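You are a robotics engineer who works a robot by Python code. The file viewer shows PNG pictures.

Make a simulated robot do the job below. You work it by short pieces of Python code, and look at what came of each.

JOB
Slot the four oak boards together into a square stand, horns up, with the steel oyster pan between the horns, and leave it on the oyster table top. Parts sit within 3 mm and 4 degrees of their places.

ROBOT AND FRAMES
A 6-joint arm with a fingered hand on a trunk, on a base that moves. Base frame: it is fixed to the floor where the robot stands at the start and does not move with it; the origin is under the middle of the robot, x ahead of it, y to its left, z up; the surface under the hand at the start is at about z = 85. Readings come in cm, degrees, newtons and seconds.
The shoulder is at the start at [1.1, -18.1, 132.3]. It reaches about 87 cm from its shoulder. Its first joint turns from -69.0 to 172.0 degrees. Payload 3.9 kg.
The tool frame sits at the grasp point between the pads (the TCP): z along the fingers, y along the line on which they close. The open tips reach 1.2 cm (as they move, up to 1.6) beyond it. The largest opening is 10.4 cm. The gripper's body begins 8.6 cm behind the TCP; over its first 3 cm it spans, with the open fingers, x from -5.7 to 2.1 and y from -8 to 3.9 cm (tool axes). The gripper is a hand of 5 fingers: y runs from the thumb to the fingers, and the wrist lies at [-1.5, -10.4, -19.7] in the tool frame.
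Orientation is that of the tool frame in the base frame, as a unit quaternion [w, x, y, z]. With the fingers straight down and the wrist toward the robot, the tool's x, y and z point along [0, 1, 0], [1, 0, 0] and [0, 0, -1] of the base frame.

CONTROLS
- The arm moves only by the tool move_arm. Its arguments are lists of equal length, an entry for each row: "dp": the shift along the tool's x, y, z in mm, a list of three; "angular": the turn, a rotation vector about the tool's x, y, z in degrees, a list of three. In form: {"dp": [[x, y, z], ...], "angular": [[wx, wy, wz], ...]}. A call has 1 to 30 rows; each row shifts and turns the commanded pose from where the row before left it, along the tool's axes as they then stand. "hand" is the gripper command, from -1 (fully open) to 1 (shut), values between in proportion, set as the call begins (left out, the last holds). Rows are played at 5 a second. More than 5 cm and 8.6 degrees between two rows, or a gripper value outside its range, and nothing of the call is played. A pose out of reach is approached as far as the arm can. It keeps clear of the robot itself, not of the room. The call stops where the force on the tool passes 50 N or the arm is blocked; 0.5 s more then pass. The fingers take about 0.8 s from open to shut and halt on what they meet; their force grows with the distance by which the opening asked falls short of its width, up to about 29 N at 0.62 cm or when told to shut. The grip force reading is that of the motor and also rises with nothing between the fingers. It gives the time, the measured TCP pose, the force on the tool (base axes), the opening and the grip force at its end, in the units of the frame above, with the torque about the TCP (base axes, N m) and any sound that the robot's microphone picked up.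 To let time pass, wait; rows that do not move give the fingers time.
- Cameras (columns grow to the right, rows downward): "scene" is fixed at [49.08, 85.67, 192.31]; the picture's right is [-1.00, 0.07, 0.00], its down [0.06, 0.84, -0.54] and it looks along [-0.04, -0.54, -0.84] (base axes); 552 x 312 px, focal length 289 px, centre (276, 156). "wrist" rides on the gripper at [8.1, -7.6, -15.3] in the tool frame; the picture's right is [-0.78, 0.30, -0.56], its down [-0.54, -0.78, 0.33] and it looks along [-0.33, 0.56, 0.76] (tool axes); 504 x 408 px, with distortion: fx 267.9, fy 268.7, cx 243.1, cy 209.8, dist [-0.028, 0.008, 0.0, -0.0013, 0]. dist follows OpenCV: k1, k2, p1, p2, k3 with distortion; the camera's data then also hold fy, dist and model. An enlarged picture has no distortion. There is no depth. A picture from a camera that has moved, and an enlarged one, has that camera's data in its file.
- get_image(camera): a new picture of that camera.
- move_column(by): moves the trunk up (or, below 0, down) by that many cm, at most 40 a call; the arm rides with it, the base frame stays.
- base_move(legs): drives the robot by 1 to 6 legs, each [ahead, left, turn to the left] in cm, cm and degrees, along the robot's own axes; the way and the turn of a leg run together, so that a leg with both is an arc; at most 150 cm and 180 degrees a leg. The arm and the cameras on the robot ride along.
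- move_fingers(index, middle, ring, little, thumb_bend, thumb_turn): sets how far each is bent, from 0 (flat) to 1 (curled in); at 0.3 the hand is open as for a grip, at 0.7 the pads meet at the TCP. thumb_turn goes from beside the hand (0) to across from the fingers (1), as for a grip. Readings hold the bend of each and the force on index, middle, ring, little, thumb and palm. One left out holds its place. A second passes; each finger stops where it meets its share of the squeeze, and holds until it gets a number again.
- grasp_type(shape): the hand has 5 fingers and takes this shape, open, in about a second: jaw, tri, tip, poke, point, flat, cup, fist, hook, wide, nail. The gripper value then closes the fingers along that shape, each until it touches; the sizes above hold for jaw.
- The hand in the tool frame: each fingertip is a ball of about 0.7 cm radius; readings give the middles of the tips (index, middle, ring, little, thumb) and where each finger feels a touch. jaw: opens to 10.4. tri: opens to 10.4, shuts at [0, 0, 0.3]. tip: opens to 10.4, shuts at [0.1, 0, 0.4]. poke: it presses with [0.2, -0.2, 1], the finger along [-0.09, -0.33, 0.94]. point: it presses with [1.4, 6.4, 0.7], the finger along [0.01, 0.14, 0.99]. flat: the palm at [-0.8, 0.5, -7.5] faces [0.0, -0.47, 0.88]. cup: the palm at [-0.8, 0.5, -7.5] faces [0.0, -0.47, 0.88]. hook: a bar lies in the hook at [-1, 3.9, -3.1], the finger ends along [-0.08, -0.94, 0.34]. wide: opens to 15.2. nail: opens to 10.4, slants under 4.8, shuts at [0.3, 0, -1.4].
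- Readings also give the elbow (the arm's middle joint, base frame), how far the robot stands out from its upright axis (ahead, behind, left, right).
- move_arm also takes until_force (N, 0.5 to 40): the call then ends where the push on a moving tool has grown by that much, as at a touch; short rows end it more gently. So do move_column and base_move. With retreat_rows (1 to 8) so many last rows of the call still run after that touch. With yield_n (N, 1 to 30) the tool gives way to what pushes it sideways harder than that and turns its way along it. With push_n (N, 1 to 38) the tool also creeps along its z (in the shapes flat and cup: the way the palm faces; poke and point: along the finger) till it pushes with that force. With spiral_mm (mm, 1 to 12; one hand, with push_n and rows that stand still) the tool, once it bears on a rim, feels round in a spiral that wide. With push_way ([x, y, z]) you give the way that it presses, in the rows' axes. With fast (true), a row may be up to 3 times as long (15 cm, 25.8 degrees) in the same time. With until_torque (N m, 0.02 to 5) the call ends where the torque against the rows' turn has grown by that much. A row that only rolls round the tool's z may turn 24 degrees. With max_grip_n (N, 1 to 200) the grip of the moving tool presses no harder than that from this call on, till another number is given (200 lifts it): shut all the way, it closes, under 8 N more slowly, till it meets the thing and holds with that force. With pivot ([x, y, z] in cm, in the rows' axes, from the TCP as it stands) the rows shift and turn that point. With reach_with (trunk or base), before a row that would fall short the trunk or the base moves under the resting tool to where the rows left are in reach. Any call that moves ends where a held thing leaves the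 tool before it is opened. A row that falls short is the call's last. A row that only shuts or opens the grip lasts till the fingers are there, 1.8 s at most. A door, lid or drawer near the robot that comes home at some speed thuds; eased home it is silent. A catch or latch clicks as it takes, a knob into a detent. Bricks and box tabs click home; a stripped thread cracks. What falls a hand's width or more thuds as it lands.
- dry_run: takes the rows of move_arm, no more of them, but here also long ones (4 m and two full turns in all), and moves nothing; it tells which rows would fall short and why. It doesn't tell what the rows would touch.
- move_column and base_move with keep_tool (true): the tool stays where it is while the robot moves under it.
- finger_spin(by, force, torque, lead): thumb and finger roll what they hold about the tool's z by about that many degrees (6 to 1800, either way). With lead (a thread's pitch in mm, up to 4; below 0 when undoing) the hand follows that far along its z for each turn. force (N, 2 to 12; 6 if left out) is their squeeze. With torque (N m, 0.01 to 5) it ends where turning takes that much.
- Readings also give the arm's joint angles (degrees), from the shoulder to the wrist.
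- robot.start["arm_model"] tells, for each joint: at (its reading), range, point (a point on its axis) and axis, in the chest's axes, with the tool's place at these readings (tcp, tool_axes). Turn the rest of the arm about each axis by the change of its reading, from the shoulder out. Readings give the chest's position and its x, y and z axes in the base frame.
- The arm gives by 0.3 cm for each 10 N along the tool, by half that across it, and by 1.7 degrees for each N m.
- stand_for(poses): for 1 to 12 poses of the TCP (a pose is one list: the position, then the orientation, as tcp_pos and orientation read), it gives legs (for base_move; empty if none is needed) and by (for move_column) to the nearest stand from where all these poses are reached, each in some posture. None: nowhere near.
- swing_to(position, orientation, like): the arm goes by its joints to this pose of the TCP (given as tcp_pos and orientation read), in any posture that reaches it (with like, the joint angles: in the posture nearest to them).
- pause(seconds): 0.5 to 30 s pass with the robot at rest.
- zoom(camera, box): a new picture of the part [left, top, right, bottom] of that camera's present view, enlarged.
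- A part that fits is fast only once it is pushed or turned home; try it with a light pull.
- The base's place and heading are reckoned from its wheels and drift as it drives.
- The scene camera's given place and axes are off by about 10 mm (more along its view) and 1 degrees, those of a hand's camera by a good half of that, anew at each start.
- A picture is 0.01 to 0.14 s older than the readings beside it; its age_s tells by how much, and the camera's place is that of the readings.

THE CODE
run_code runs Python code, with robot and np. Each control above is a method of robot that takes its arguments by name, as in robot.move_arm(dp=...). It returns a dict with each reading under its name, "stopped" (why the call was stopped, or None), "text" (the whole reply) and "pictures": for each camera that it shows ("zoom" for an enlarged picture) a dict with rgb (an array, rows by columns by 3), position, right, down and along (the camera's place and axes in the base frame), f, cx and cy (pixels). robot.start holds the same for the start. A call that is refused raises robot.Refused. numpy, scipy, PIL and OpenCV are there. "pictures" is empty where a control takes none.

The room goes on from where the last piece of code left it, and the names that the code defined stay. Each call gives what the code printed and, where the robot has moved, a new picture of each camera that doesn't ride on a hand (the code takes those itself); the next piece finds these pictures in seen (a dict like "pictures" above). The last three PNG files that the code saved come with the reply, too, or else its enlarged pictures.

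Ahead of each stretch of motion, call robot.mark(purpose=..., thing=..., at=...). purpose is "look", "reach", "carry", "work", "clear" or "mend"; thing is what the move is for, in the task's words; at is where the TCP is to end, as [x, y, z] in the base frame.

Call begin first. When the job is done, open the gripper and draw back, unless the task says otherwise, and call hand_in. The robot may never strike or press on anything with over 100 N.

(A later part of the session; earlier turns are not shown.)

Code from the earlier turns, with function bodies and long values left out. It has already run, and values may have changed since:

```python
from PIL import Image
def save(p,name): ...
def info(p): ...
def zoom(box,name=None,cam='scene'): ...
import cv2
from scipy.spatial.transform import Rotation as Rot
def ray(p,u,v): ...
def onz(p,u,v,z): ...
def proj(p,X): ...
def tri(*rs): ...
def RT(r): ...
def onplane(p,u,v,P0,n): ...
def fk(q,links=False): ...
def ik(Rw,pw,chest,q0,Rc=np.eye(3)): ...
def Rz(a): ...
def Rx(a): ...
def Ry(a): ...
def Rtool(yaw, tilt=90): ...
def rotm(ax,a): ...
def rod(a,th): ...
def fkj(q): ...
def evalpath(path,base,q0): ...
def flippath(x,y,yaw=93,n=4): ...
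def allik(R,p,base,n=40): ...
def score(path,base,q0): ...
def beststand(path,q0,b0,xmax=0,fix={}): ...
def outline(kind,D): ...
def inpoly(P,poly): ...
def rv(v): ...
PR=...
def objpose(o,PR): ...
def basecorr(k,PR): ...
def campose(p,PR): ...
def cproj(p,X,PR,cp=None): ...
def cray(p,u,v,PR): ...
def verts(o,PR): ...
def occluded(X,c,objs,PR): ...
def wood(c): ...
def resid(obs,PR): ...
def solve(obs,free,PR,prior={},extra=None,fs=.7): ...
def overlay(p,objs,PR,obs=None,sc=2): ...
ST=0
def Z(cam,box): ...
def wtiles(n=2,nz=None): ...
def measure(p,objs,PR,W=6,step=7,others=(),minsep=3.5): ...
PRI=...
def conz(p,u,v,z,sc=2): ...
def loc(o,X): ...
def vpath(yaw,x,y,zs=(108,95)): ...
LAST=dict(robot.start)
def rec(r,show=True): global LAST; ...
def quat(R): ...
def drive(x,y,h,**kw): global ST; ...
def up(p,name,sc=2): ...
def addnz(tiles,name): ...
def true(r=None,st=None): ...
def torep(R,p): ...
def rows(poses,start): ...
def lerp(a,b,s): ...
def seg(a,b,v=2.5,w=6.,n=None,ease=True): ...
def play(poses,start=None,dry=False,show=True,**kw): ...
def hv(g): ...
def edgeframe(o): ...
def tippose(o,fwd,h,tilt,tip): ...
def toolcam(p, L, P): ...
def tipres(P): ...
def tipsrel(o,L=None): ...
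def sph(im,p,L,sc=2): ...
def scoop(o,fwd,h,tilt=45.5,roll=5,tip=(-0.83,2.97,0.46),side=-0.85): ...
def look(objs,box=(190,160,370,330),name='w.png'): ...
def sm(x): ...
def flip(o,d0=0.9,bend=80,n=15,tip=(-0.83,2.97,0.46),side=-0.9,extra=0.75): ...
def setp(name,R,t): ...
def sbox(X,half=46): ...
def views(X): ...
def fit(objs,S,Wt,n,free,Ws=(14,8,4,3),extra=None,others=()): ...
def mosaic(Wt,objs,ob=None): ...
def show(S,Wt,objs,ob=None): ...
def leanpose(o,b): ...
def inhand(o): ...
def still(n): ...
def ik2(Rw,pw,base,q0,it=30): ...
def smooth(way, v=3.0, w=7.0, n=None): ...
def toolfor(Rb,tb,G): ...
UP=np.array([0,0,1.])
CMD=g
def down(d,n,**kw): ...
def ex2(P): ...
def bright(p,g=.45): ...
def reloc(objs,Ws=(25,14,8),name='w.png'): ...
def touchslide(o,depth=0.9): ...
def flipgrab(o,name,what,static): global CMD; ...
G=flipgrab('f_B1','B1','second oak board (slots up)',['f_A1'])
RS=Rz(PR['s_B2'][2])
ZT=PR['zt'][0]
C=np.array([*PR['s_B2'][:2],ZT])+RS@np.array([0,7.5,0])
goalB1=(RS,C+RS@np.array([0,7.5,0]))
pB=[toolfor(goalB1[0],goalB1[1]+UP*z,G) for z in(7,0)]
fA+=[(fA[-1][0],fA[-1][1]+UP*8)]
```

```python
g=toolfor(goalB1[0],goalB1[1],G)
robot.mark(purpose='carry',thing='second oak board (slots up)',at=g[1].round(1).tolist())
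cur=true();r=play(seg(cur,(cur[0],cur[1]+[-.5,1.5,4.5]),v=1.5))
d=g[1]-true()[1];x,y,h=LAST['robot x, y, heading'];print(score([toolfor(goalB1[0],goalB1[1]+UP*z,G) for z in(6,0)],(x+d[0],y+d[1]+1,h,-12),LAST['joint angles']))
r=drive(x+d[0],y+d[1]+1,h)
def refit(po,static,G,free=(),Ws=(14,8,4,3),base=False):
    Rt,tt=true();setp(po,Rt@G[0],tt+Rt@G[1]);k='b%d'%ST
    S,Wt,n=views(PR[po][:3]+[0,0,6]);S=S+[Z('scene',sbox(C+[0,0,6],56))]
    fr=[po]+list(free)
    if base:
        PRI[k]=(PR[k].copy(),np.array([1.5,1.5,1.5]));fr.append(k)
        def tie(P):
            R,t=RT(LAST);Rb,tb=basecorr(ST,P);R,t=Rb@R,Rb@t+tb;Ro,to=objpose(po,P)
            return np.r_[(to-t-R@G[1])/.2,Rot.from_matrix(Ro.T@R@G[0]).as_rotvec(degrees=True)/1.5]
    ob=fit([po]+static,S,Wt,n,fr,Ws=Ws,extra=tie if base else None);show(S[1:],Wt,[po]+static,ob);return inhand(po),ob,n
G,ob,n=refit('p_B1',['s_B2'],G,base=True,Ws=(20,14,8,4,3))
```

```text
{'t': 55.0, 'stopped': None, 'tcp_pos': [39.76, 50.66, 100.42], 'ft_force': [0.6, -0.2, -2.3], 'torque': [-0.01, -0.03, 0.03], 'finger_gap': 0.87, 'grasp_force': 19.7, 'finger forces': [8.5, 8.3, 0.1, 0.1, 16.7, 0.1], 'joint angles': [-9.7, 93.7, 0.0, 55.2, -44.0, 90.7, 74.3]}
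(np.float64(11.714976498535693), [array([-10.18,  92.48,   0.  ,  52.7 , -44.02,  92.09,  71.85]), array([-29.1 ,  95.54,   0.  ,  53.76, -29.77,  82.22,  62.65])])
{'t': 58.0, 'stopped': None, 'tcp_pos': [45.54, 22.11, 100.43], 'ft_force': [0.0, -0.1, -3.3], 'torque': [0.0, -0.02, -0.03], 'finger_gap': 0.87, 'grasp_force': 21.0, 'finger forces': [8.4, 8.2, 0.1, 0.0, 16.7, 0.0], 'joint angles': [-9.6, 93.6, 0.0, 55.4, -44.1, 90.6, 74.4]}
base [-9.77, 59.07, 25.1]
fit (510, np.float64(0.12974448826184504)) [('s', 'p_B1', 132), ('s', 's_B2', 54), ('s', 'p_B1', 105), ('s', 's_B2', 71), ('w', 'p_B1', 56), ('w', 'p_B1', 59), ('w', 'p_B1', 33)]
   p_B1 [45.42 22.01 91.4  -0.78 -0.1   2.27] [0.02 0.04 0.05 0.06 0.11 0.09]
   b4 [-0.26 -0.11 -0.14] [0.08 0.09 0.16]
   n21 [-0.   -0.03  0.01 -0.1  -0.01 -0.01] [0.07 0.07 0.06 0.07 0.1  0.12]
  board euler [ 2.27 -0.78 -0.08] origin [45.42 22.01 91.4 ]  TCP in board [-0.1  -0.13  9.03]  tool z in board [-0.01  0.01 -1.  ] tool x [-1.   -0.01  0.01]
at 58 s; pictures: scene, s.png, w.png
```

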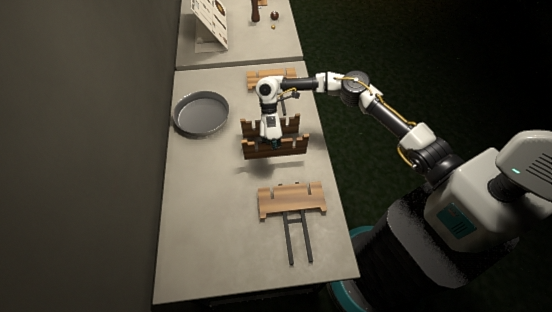

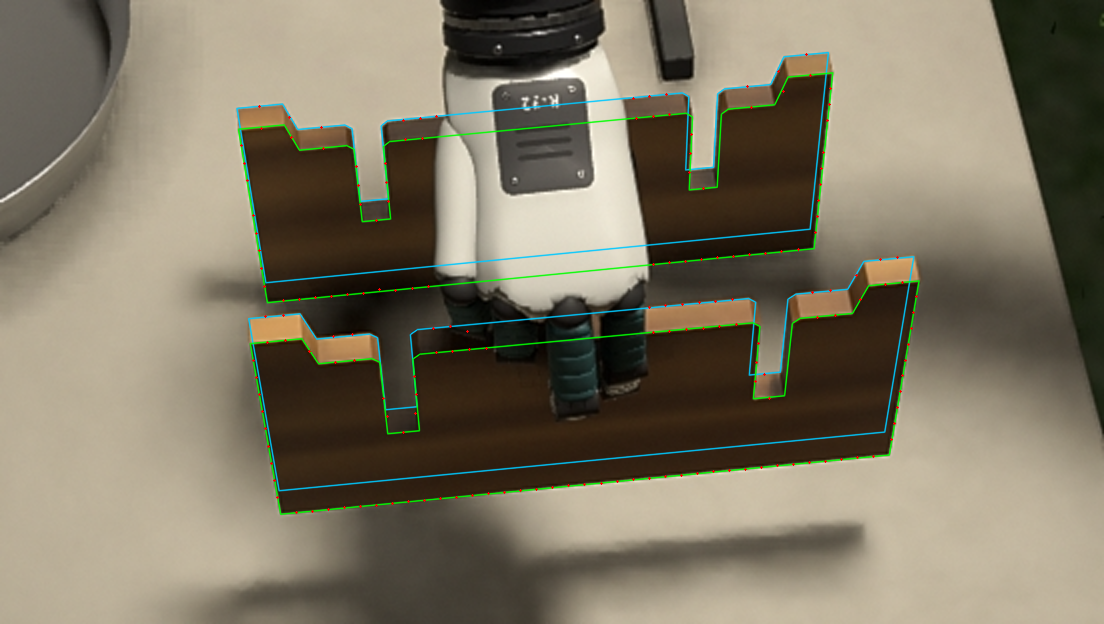

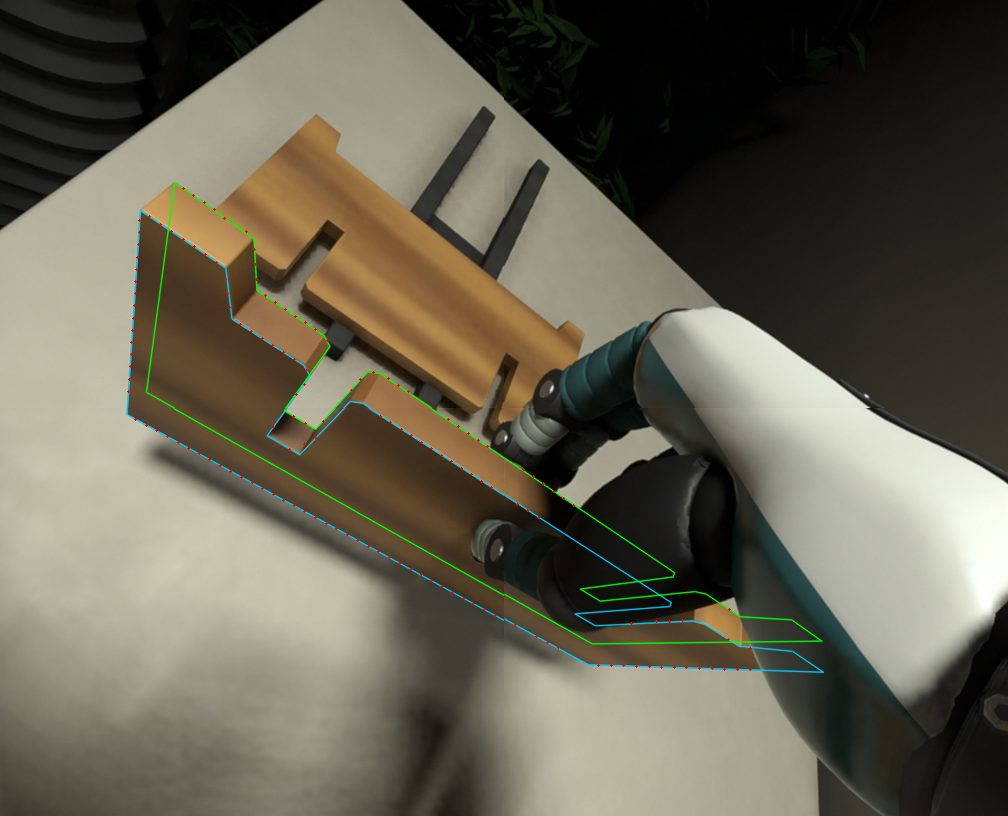

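```python
g=toolfor(goalB1[0],goalB1[1]+UP*.55,G)
r=play(seg(true(),g,v=1.5))
G,ob,n=refit('p_B1',['s_B2','f_A1'],G,base=True,Ws=(8,4,3));print(goalB1[1],PR['s_B2'])
```

```text
{'t': 59.6, 'stopped': None, 'tcp_pos': [45.84, 21.01, 94.61], 'ft_force': [0.8, 0.2, -2.1], 'torque': [0.0, 0.03, 0.01], 'finger_gap': 0.84, 'grasp_force': 20.1, 'finger forces': [8.7, 8.2, 0.1, 0.1, 17.0, 0.1], 'joint angles': [-31.1, 97.8, 0.0, 53.3, -27.0, 82.1, 62.4]}
fit (540, np.float64(0.16666835732648266)) [('s', 'p_B1', 106), ('s', 's_B2', 33), ('s', 'p_B1', 94), ('s', 's_B2', 69), ('w', 'p_B1', 58), ('w', 'f_A1', 84), ('w', 'f_A1', 29), ('w', 'p_B1', 30), ('w', 'p_B1', 37)]
   p_B1 [45.74 21.03 85.49 -0.02 -0.07  0.19] [0.01 0.01 0.02 0.07 0.07 0.04]
   b4 [-0.18 -0.06 -0.17] [0.08 0.08 0.13]
   n22 [ 0.    0.    0.02 -0.04  0.04  0.01] [0.07 0.07 0.03 0.06 0.06 0.12]
  board euler [ 0.19 -0.02 -0.07] origin [45.74 21.03 85.49]  TCP in board [-0.06 -0.09  9.12]  tool z in board [-0.01  0.   -1.  ] tool x [-1.   -0.05  0.01]
[45.7  21.21 85.03] [46.39  6.23  2.63]
at 60 s; pictures: scene, s.png, w.png
```

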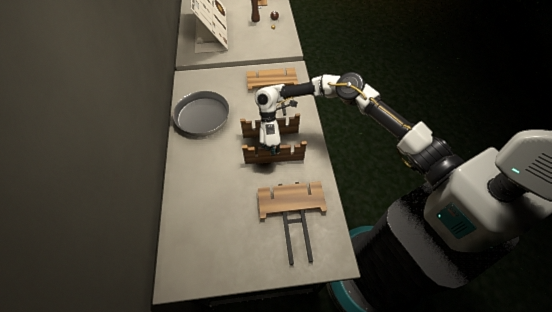

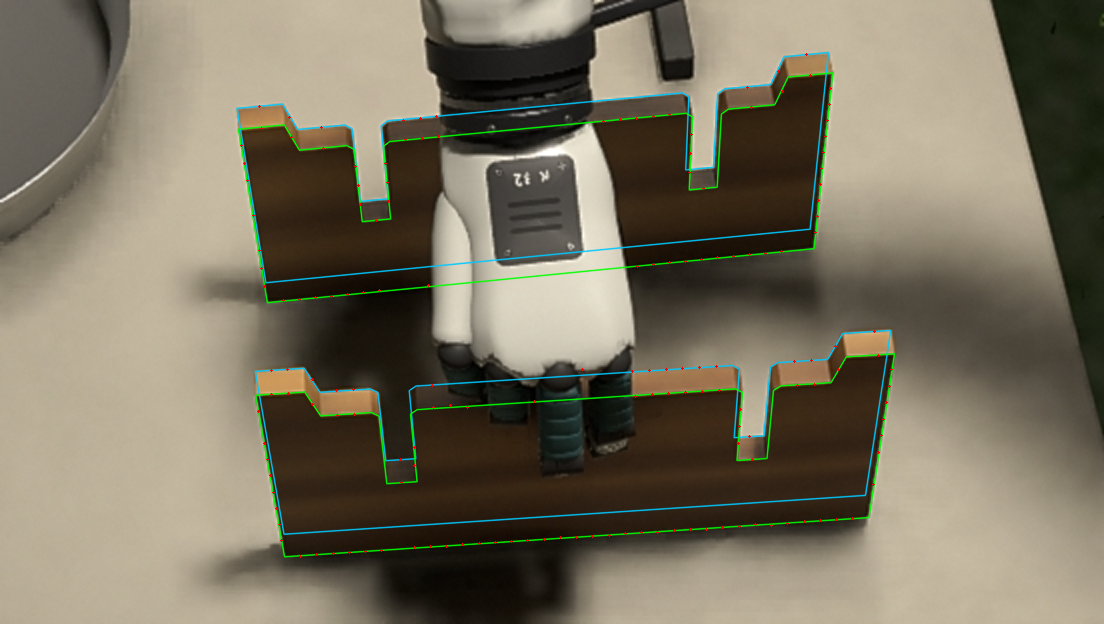

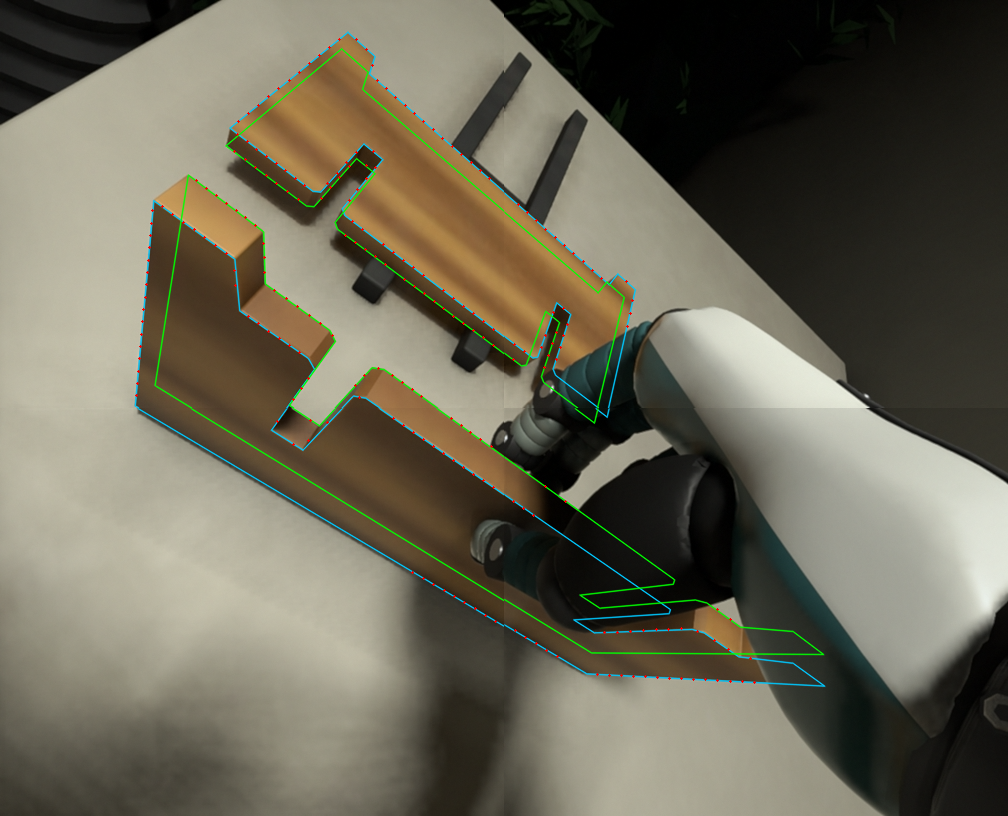

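```python
print(LAST['fingertips'],LAST['bend'],LAST.get('touch'))
a=toolfor(goalB1[0],goalB1[1]+UP*0.15,G);b=toolfor(goalB1[0],goalB1[1]-UP*0.35,G)
r=play(seg(true(),a,n=3,ease=False)+[a]+seg(a,b,n=7,ease=False),until_force=2.2)
G,ob,n=refit('p_B1',['s_B2','f_A1'],G,base=True,Ws=(8,4,3));print(goalB1[1],PR['s_B2'])
```

```text
[[0.83, 1.12, 0.43], [-0.98, 0.97, 0.27], [-2.49, -0.44, -6.48], [-3.61, -0.56, -7.15], [-0.01, -1.08, 0.15]] [0.67, 0.68, 1.0, 1.0, 0.67, 1.0] [[0.92, 0.67, 0.41], [-1.01, 0.59, 0.39], None, None, [-0.06, -0.6, 0.22]]
{'t': 62.3, 'stopped': "stopped in row 11: the force on the tool changed by as much as was asked; the commanded pose now lies on the row's line, as far along as the tool got", 'tcp_pos': [45.75, 21.2, 93.98], 'ft_force': [0.8, -0.1, -1.6], 'torque': [0.01, -0.03, 0.02], 'finger_gap': 0.85, 'grasp_force': 20.2, 'finger forces': [8.8, 9.1, 0.0, 0.0, 18.0, 0.1], 'joint angles': [-36.0, 100.0, 0.0, 52.8, -22.7, 82.4, 58.1]}
fit (579, np.float64(0.17067694663999633)) [('s', 'p_B1', 125), ('s', 's_B2', 31), ('s', 'p_B1', 98), ('s', 's_B2', 71), ('w', 'p_B1', 56), ('w', 'f_A1', 73), ('w', 'f_A1', 28), ('w', 'p_B1', 59), ('w', 'p_B1', 38)]
   p_B1 [45.67 21.34 85.01  0.66  0.03  4.49] [0.01 0.01 0.02 0.06 0.07 0.04]
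   b4 [-0.18  0.02 -0.17] [0.08 0.08 0.13]
   n23 [-0.01  0.    0.07 -0.02 -0.01 -0.01] [0.07 0.07 0.03 0.06 0.06 0.12]
  board euler [4.49 0.66 0.  ] origin [45.67 21.34 85.01]  TCP in board [-0.09 -0.01  8.97]  tool z in board [-0.01 -0.   -1.  ] tool x [-1.   -0.02  0.01]
[45.7  21.21 85.03] [46.39  6.23  2.63]
at 62 s; pictures: scene, s.png, w.png
```

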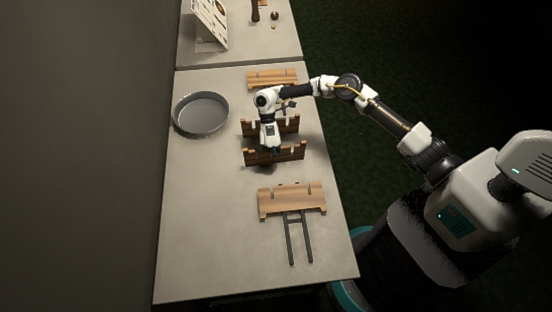

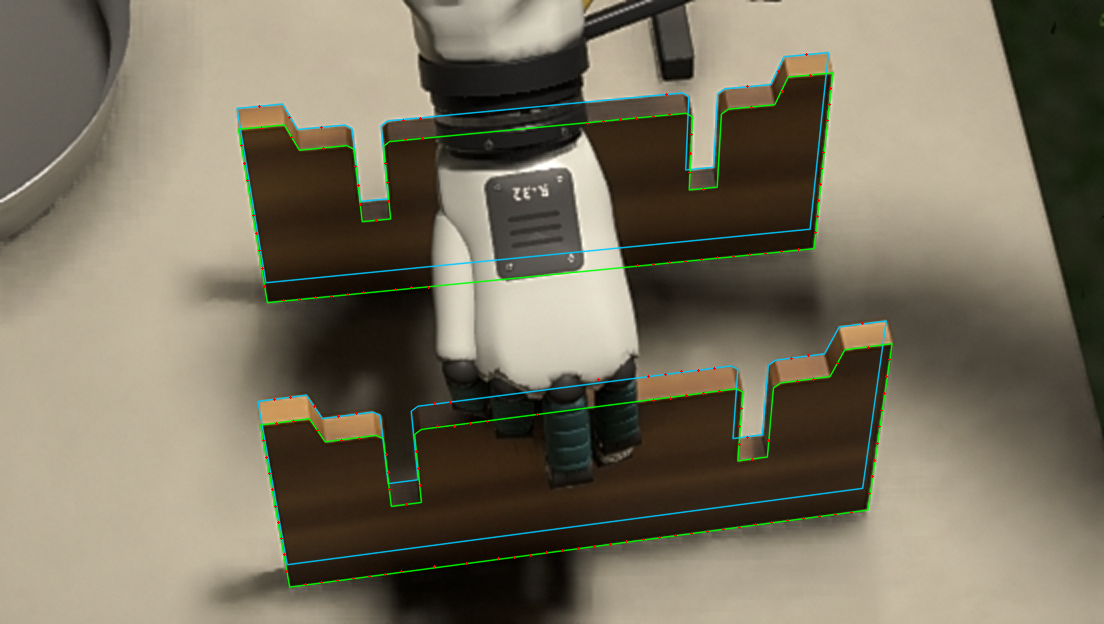

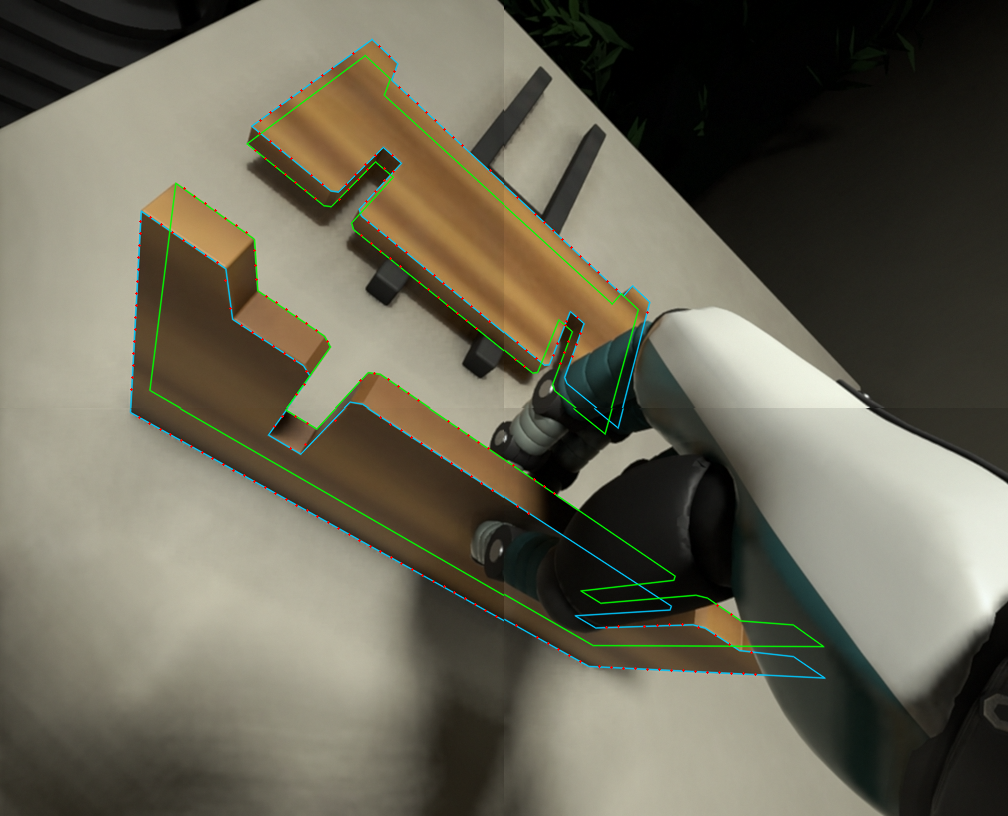

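```python
a=toolfor(goalB1[0],goalB1[1]+UP*0.10,G);b=toolfor(goalB1[0],goalB1[1]-UP*0.4,G)
r=play(seg(true(),a,n=2,ease=False)+[a]+seg(a,b,n=6,ease=False),until_force=2.5)
G,ob,n=refit('p_B1',['s_B2','f_A1'],G,base=True,Ws=(8,4,3));print(goalB1[1],PR['s_B2'])
```

```text
{'t': 64.5, 'stopped': "stopped in row 8: the force on the tool changed by as much as was asked; the commanded pose now lies on the row's line, as far along as the tool got", 'tcp_pos': [45.74, 21.21, 93.97], 'ft_force': [-0.4, -0.4, -0.9], 'torque': [0.01, 0.01, 0.03], 'finger_gap': 0.88, 'grasp_force': 20.0, 'finger forces': [8.9, 9.2, 0.1, 0.1, 18.0, 0.0], 'joint angles': [-33.7, 98.9, 0.0, 53.6, -25.1, 81.6, 60.7]}
fit (579, np.float64(0.1620762215921534)) [('s', 'p_B1', 121), ('s', 's_B2', 32), ('s', 'p_B1', 90), ('s', 's_B2', 71), ('w', 'p_B1', 55), ('w', 'f_A1', 81), ('w', 'f_A1', 32), ('w', 'p_B1', 59), ('w', 'p_B1', 38)]
   p_B1 [45.66 21.25 85.01  0.08  0.    2.83] [0.01 0.01 0.02 0.06 0.07 0.04]
   b4 [-0.19 -0.05 -0.18] [0.08 0.08 0.12]
   n24 [-0.01 -0.01  0.04 -0.01  0.06  0.  ] [0.07 0.07 0.02 0.06 0.05 0.12]
  board euler [2.83 0.08 0.  ] origin [45.66 21.25 85.01]  TCP in board [-0.1  -0.07  8.96]  tool z in board [-0.01 -0.   -1.  ] tool x [-1.   -0.02  0.01]
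[45.7  21.21 85.03] [46.39  6.23  2.63]
at 64 s; pictures: scene, s.png, w.png
```

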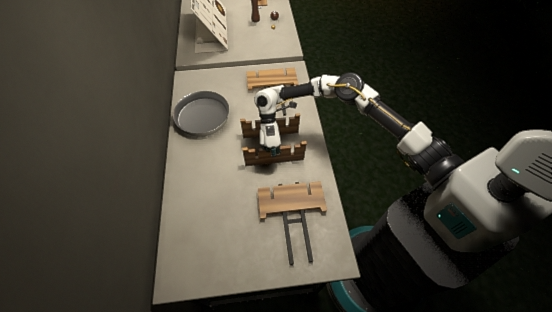

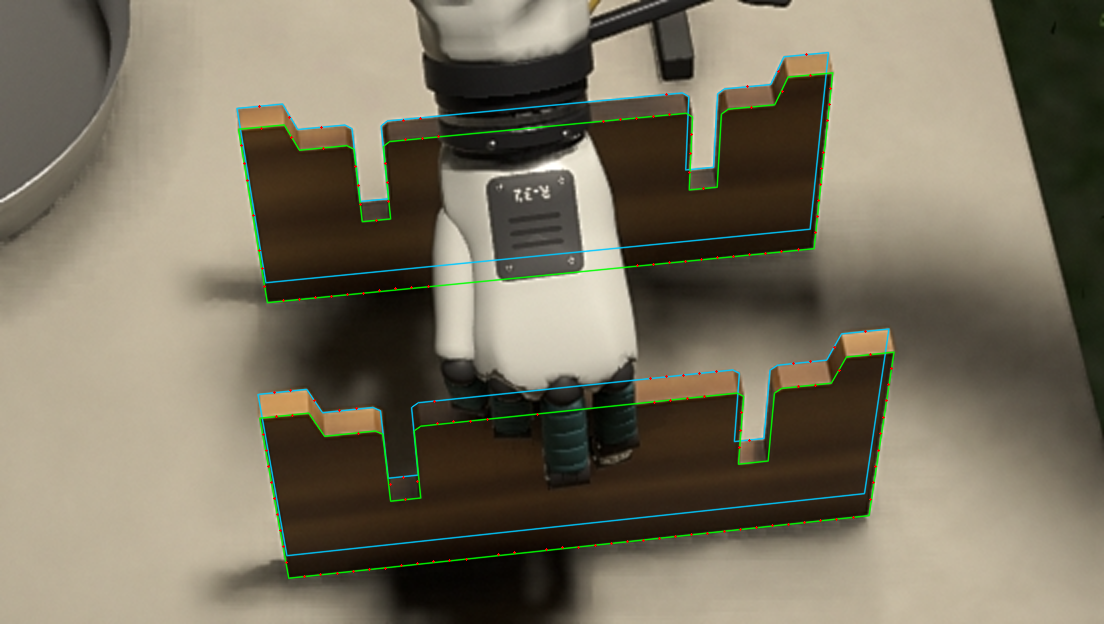

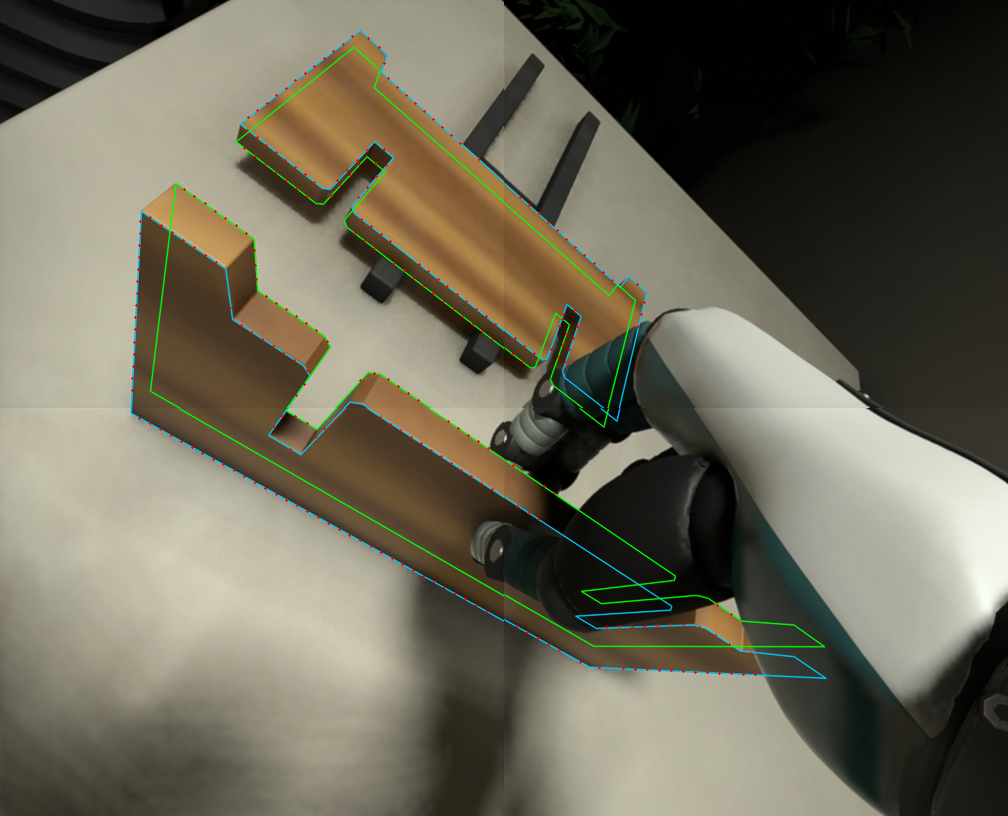

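```python
cur=true();g=(Rtool(92.6,70),cur[1]+[-2,6,10.5])
ps=[cur]*3+smooth([cur,(cur[0],cur[1]+UP*4.5),g],v=2.6);print(play(ps,dry=True))
robot.mark(purpose='clear',thing='second oak board (slots up)',at=g[1].round(1).tolist())
r=play(ps,hand=hv(4.3),max_grip_n=200)
PR['s_B1']=np.array([*PR['p_B1'][:2],2.8]);k='b%d'%ST;PRI[k]=(PR[k].copy(),np.array([.3,.3,.3]))
S,Wt,n=views(PR['p_B1'][:3]+[0,0,6]);S+=[Z('scene',sbox(C+[0,0,6],56)),Z('scene',sbox(np.array([*PR['s_B2'][:2],91])))]
ob=fit(['s_B2','s_B1','f_A1'],S,Wt,n,['s_B2','s_B1',k],Ws=(8,4,3));show(S[1:],Wt,['s_B2','s_B1','f_A1'],ob)
def rel():
    R,t=objpose('s_B2',PR);R1,t1=objpose('s_B1',PR);print('B1 rel B2',R.T@(t1-t),PR['s_B1'][2]-PR['s_B2'][2])
rel()
for sx,yaw in((7.5,2.6),(-7.5,2.6)):
    pA=[(Rtool(50),np.array([45,24,108.]))]+vpath(yaw,C[0]+sx,C[1],(107,100,94))
    b,(mg,qs)=beststand(fA+pA,[-40,125,0,98,-70,44,118],(-5,74,10,-12),fix={3:-12},xmax=-1);print(b,mg);print(np.array(qs).round(0))
```

```text
would fall short: row 9, 10 (row 9: the arm can't take that pose from this posture; short by 1.0 cm and 3.0 degrees; another posture of the arm reaches the last pose; with reach_with the robot looks for a place from which the rows are in reach)
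fingertips at the last pose, as now bent (base frame): [[42.8, 28.1, 103.8], [44.7, 28.2, 103.8], [46.1, 29.3, 110.7], [47.3, 29.3, 111.3], [43.8, 26.2, 104.6]]
{'t': 68.3, 'stopped': None, 'tcp_pos': [45.09, 23.69, 102.26], 'ft_force': [-0.5, -0.2, -0.7], 'torque': [0.02, 0.0, 0.0], 'finger_gap': 4.38, 'grasp_force': 0.0, 'finger forces': [0.0, 0.0, 0.1, 0.0, 0.0, 0.0], 'joint angles': [13.3, 84.9, 0.0, 62.2, -69.9, 98.6, 88.0]}
fit (653, np.float64(0.17458736161253352)) [('s', 's_B2', 32), ('s', 's_B1', 130), ('s', 's_B2', 68), ('s', 's_B1', 107), ('s', 's_B2', 96), ('s', 's_B1', 53), ('w', 'f_A1', 72), ('w', 'f_A1', 11), ('w', 's_B2', 2), ('w', 's_B1', 66), ('w', 's_B1', 14), ('w', 'f_A1', 2)]
   s_B2 [46.39  6.23  2.65] [0.01 0.01 0.06]
   b4 [-0.25  0.11 -0.22] [0.09 0.08 0.12]
   s_B1 [45.69 21.28  2.83] [0.01 0.01 0.04]
   n25 [-0.    0.01 -0.03  0.01  0.06 -0.  ] [0.08 0.08 0.03 0.04 0.08 0.11]
B1 rel B2 [ 0.   15.06  0.  ] 0.18018465711921605
[ -5.98  73.89  13.22 -12.  ] 9.129314166719327
[[-42. 138.   0. 102. -69.  36. 128.]
 [-33. 122.   0. 100. -66.  44. 112.]
 [-22. 107.   0.  91. -58.  61.  94.]
 [-16.  98.   0.  79. -49.  75.  80.]
 [-22.  98.   0.  69. -37.  80.  68.]
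 [ -8.  98.   0.  68. -42.  90.  77.]
 [  9.  92.   0.  54. -56.  85. 107.]
 [-36. 109.   0.  35. -19.  55. 128.]
 [-44. 107.   0.  40. -10.  46. 122.]
 [-57. 108.   0.  42.   7.  40. 112.]]
[ -5.4   80.97   3.55 -12.  ] 4.450694506297119
[[-46. 143.   0.  95. -56.  33. 109.]
 [-42. 132.   0.  91. -48.  40.  91.]
 [-39. 124.   0.  82. -32.  55.  71.]
 [-44. 121.   0.  67. -16.  71.  55.]
 [-54. 121.   0.  53.  -2.  83.  45.]
 [-43. 122.   0.  52.  -8.  91.  51.]
 [-52. 120.   0.  30.   7.  86.  79.]
 [ -4.  97.   0.  44. -52.  64. 129.]
 [ -6.  91.   0.  46. -54.  58. 127.]
 [-29.  94.   0.  48. -29.  46. 116.]]
at 68 s; pictures: scene, s.png, w.png
```

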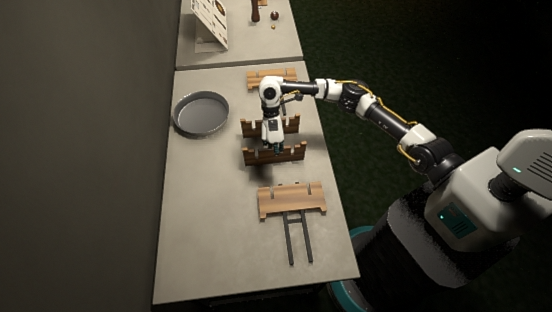

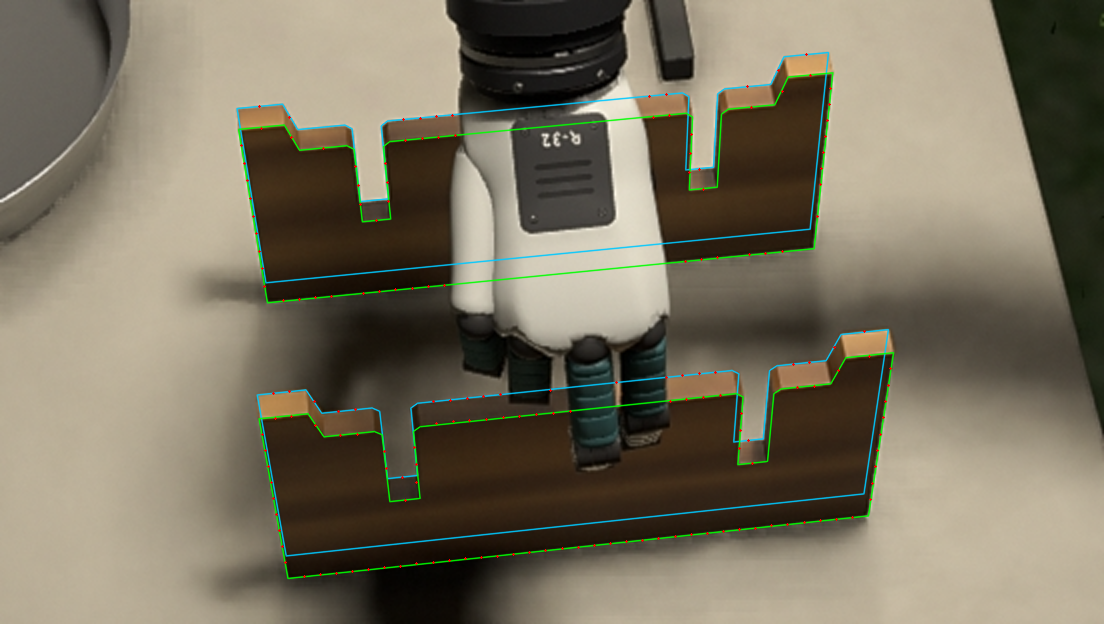

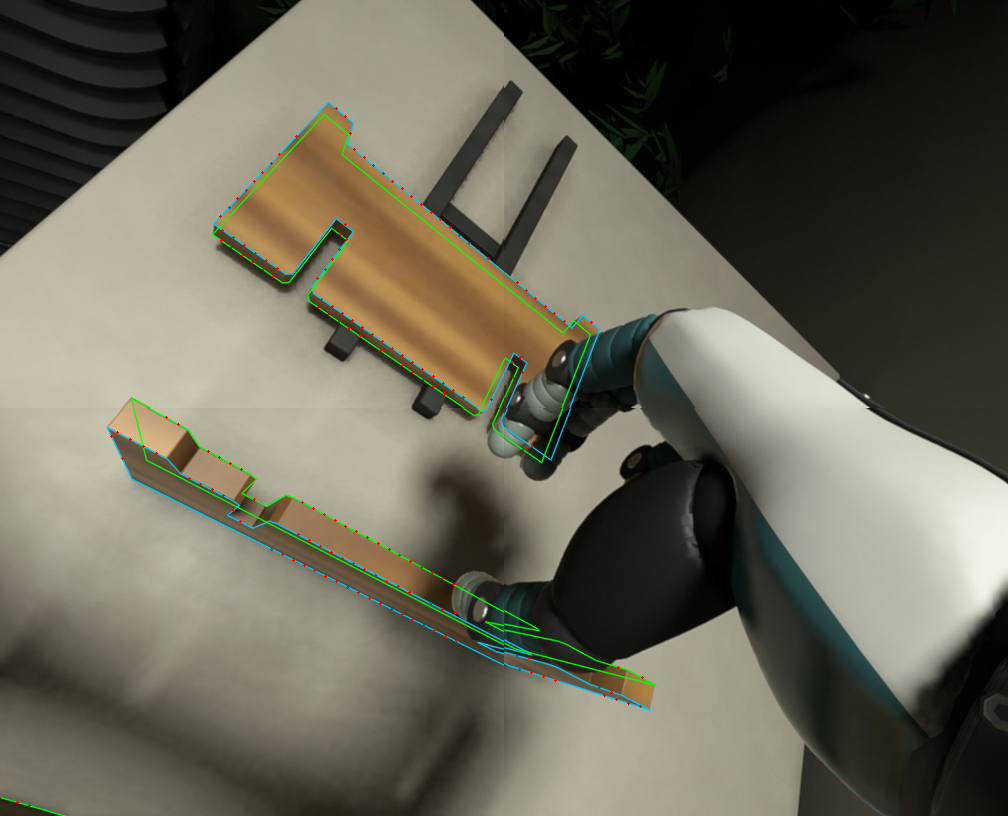

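```python
for b in [(-8,77,15,-12),(-7,78,13,-12),(-8,79,15,-12)]:
    mg,qs=score(fA,b,[-40,125,0,98,-70,44,118]);print(b,mg);print(np.array(qs).round(0)[[0,2,4,5]])
e,f,yaw=edgeframe('f_A1')
robot.mark(purpose='reach',thing='third oak board (slots down)',at=(e+[0,-2.7,3]).round(1).tolist())
r=drive(-7.5,78,14)
ob,n=reloc(['f_A1','s_B1']);print(true()[1])
g=scoop('f_A1',-1.5,2.3);cur=true()
ps=smooth([cur,(g[0],g[1]+[0,.5,5]),g],v=3.0);print(play(ps,dry=True))
def sim(ps):
    x,y,h=LAST['robot x, y, heading'];return score([torep(*p) for p in ps],(x,y,h,-12),LAST['joint angles'])
mg,qs=sim(ps);print(mg);print(np.array(qs).round(0))
```

```text
(-8, 77, 15, -12) 17.953500490901057
[[-40. 129.   0.  97. -71.  41. 122.]
 [-20. 103.   0.  84. -59.  66.  90.]
 [-31. 101.   0.  59. -27.  83.  59.]
 [-17. 102.   0.  58. -35.  92.  68.]]
(-7, 78, 13, -12) 16.702586520210385
[[-40. 130.   0.  98. -70.  40. 121.]
 [-22. 105.   0.  84. -56.  64.  87.]
 [-35. 104.   0.  59. -24.  82.  57.]
 [-21. 104.   0.  58. -31.  92.  65.]]
(-8, 79, 15, -12) 20.58037365797359
[[-38. 125.   0.  96. -73.  43. 119.]
 [-17. 100.   0.  81. -61.  69.  87.]
 [-35. 103.   0.  54. -24.  85.  55.]
 [-21. 103.   0.  53. -32.  94.  63.]]
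{'t': 70.3, 'stopped': None, 'tcp_pos': [39.49, 32.66, 102.2], 'ft_force': [0.9, 0.4, 0.0], 'torque': [0.0, 0.02, -0.02], 'finger_gap': 4.38, 'grasp_force': 0.0, 'finger forces': [0.0, 0.0, 0.0, 0.0, 0.0, 0.0], 'joint angles': [14.9, 84.1, 0.0, 62.2, -71.5, 99.5, 88.2]}
base [-7.96, 77.62, 14.0]
fit (109, np.float64(0.16489394361772458)) [('w', 'f_A1', 37), ('w', 'f_A1', 1), ('w', 'f_A1', 18), ('w', 's_B1', 32), ('w', 'f_A1', 15), ('w', 's_B1', 6)]
   b5 [-0.09  0.4  -0.03] [0.09 0.1  0.13]
   n26 [ 0.    0.   -0.02 -0.01 -0.02  0.  ] [0.08 0.08 0.03 0.08 0.08 0.12]
[ 39.41  33.06 102.2 ]
every row is in reach
fingertips at the last pose, as now bent (base frame): [[39.3, 46.0, 87.5], [41.1, 46.1, 87.7], [42.0, 47.7, 94.5], [43.0, 48.2, 95.2], [40.0, 41.9, 91.8]]
0.006503158693783976
[[ 10.  87.   0.  71. -71.  94.  93.]
 [  5.  92.   0.  80. -72.  87.  98.]
 [ -7. 103.   0.  88. -68.  75. 102.]
 [-15. 112.   0.  94. -68.  65. 107.]
 [-22. 121.   0.  97. -68.  58. 113.]
 [-27. 127.   0.  99. -68.  52. 117.]
 [-31. 129.   0.  99. -69.  49. 119.]
 [-34. 129.   0.  99. -69.  46. 119.]
 [-37. 130.   0.  98. -69.  43. 120.]
 [-39. 130.   0.  97. -69.  41. 120.]]
at 70 s; pictures: scene, w.png
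```

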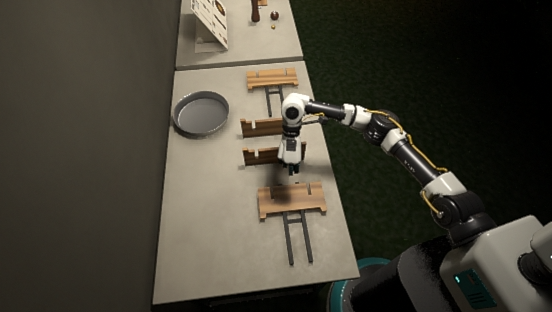

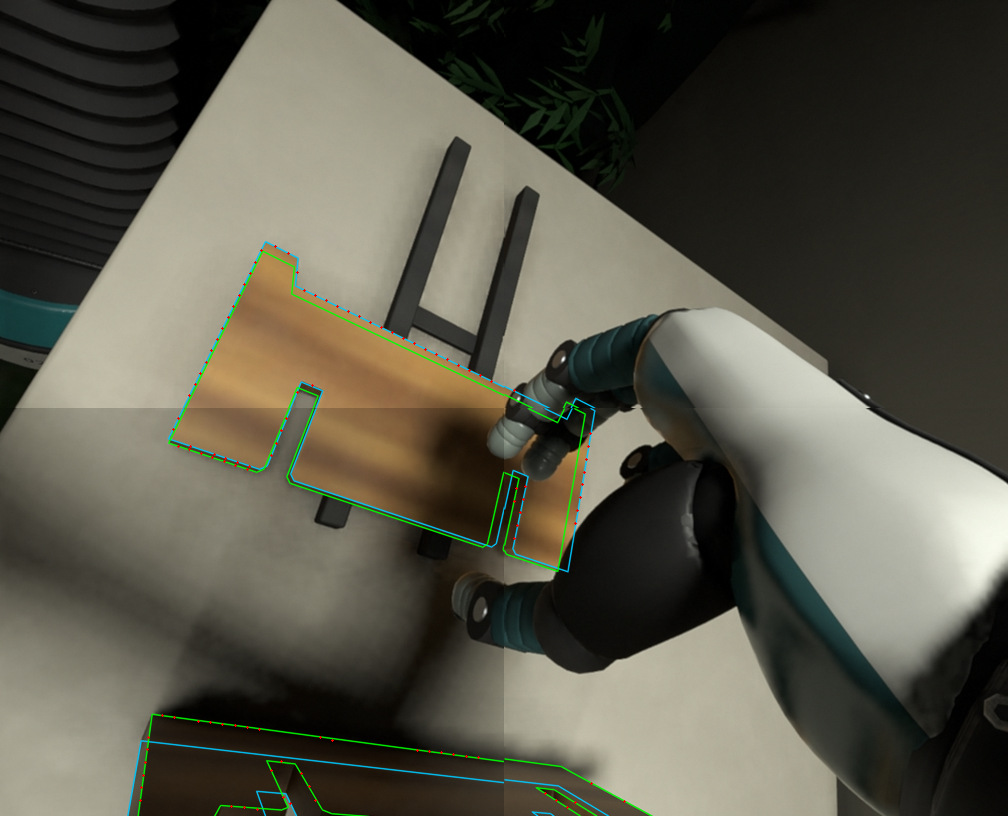

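```python
zx=Z('scene',[275,203,315,226]);up(zx,'s.png')
zy=Z('wrist',[175,130,275,211]);zy['nz']=n;Image.fromarray(cv2.resize(bright(zy,.6),None,fx=2,fy=2,interpolation=cv2.INTER_CUBIC)).save('w.png')
zx2=Z('scene',[255,80,295,103]);Image.fromarray(cv2.resize(bright(zx2,.6),None,fx=2,fy=2,interpolation=cv2.INTER_CUBIC)).save('h.png')
```

```text
at 70 s; pictures: s.png, w.png, h.png
```

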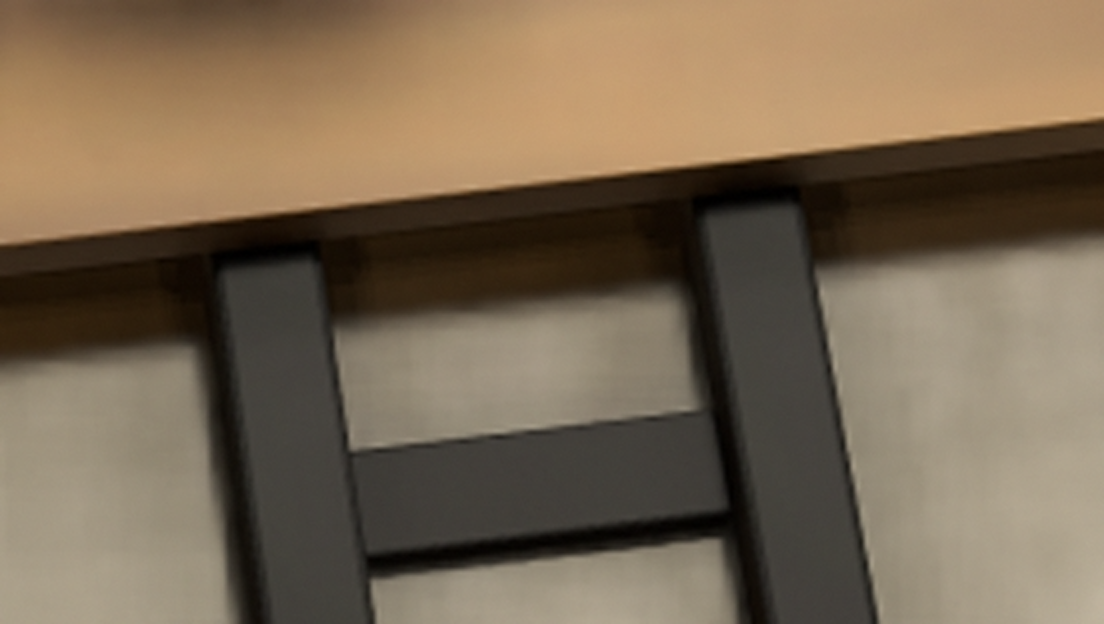

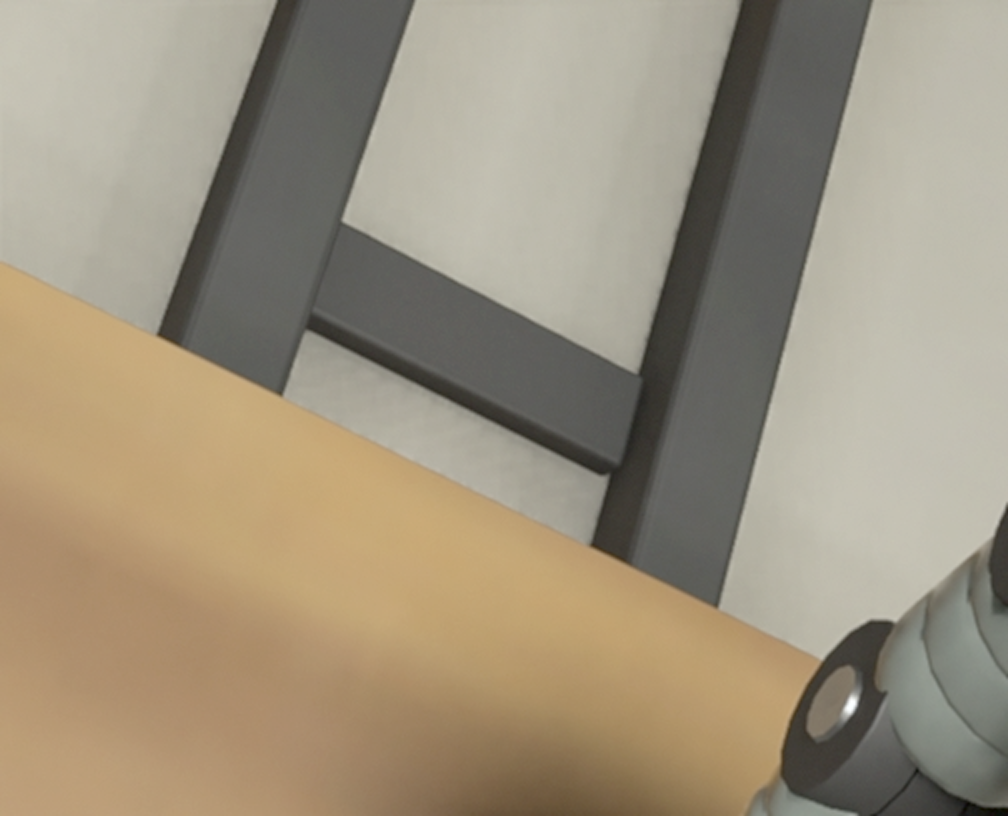

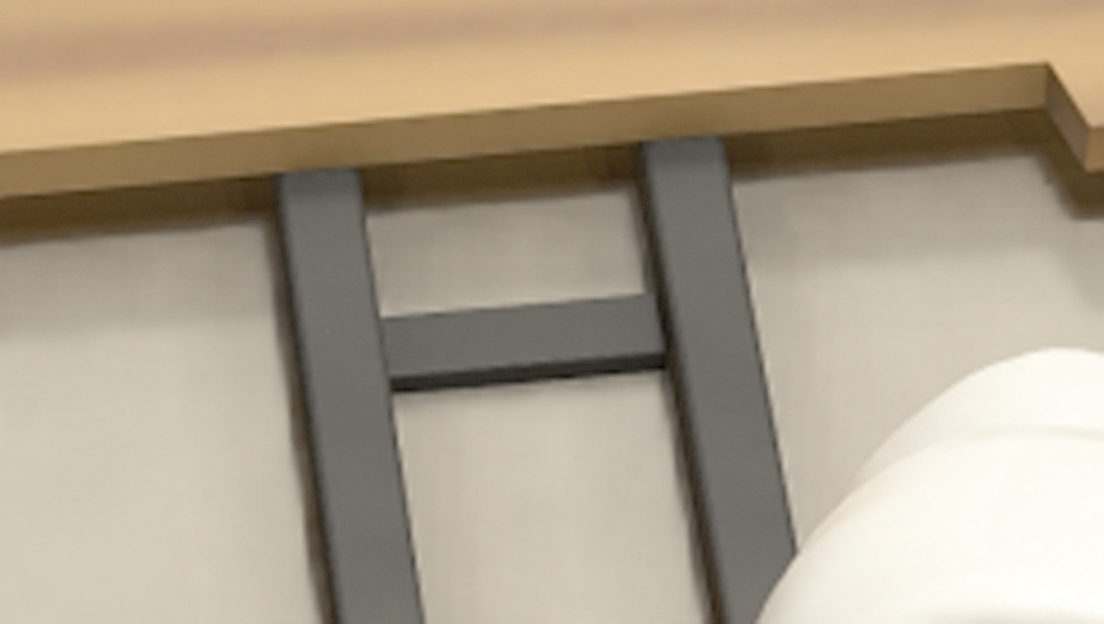

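```python
zt=PR['zt'][0]
print('bottom near',loc('f_A1',conz(zy,450,402,zt)))
for h in(.3,.4,.5,.6):
    print(h,'wrist top near',loc('f_A1',conz(zy,460,385,zt+h))[2],'far',loc('f_A1',conz(zy,490,300,zt+h))[2],'scene near',loc('f_A1',conz(zx,530,431,zt+h))[2],' A2 near',loc('f_A2',conz(zx2,520,305,zt+h))[2],'A2 far top',loc('f_A2',conz(zx2,528,364,zt+h))[2])
print('A2 far bottom',loc('f_A2',conz(zx2,529,380,zt))[2])
```

```text
bottom near [ 0.06  2.36 13.7 ]
0.3 wrist top near 13.858266625000192 far 15.373563132671906 scene near 13.654130416465614  A2 near 13.506414918421875 A2 far top 15.058375970730214
0.4 wrist top near 13.800060780377137 far 15.310769510878627 scene near 13.689686622661876  A2 near 13.605725628632793 A2 far top 15.156257851524344
0.5 wrist top near 13.741854935754075 far 15.247975889085362 scene near 13.725242828858137  A2 near 13.705036338843684 A2 far top 15.254139732318459
0.6 wrist top near 13.683649091131027 far 15.185182267292097 scene near 13.760799035054399  A2 near 13.804347049054588 A2 far top 15.35202161311256
A2 far bottom 15.181123173589478
at 70 s; pictures: none, as the robot has not moved
```

```python
def safe(ps,**kw):
    t=play(ps,dry=True)
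    assert t.startswith('every row'),t
    return play(ps,**kw)
g=scoop('f_A1',-1.1,2.2,tilt=60,roll=2);cur=true()
ps=smooth([cur,(g[0],g[1]+[0,.3,4.5]),g],v=3.0);print(np.array(sim(ps)[1]).round(0)[[0,2,-1]])
r=safe(ps)
ob,n=reloc(['f_A1'],Ws=(10,));print(tipsrel('f_A1'),LAST['fingertips'])
```

```text
[[  9.  87.   0.  70. -69.  94.  91.]
 [-10. 101.   0.  84. -62.  75.  95.]
 [-37. 117.   0.  91. -54.  46.  96.]]
{'t': 72.9, 'stopped': None, 'tcp_pos': [40.21, 43.52, 89.48], 'ft_force': [0.2, 0.3, 0.7], 'torque': [0.01, 0.01, 0.03], 'finger_gap': 4.38, 'grasp_force': 0.2, 'finger forces': [0.1, 0.1, 0.0, 0.0, 0.0, 0.1], 'joint angles': [-36.7, 116.6, 0.0, 89.9, -54.2, 46.9, 95.2]}
fit (168, np.float64(0.09463716471048844)) [('w', 'f_A1', 36), ('w', 'f_A1', 87), ('w', 'f_A1', 45)]
   b5 [ 0.07  0.25 -0.06] [0.1  0.09 0.13]
   n27 [ 0.   -0.   -0.08  0.05  0.    0.  ] [0.08 0.08 0.02 0.1  0.05 0.12]
[[ 0.65 -1.04  2.46]
 [-1.1  -0.82  2.57]
 [-2.45 -0.68  9.56]
 [-3.54 -0.92 10.18]
 [-0.1   4.12  5.51]] [[0.85, 2.98, 0.37], [-0.9, 2.77, 0.43], [-2.48, -0.77, -5.54], [-3.59, -0.85, -6.17], [-0.02, -2.99, 0.29]]
at 73 s; pictures: scene, w.png
```

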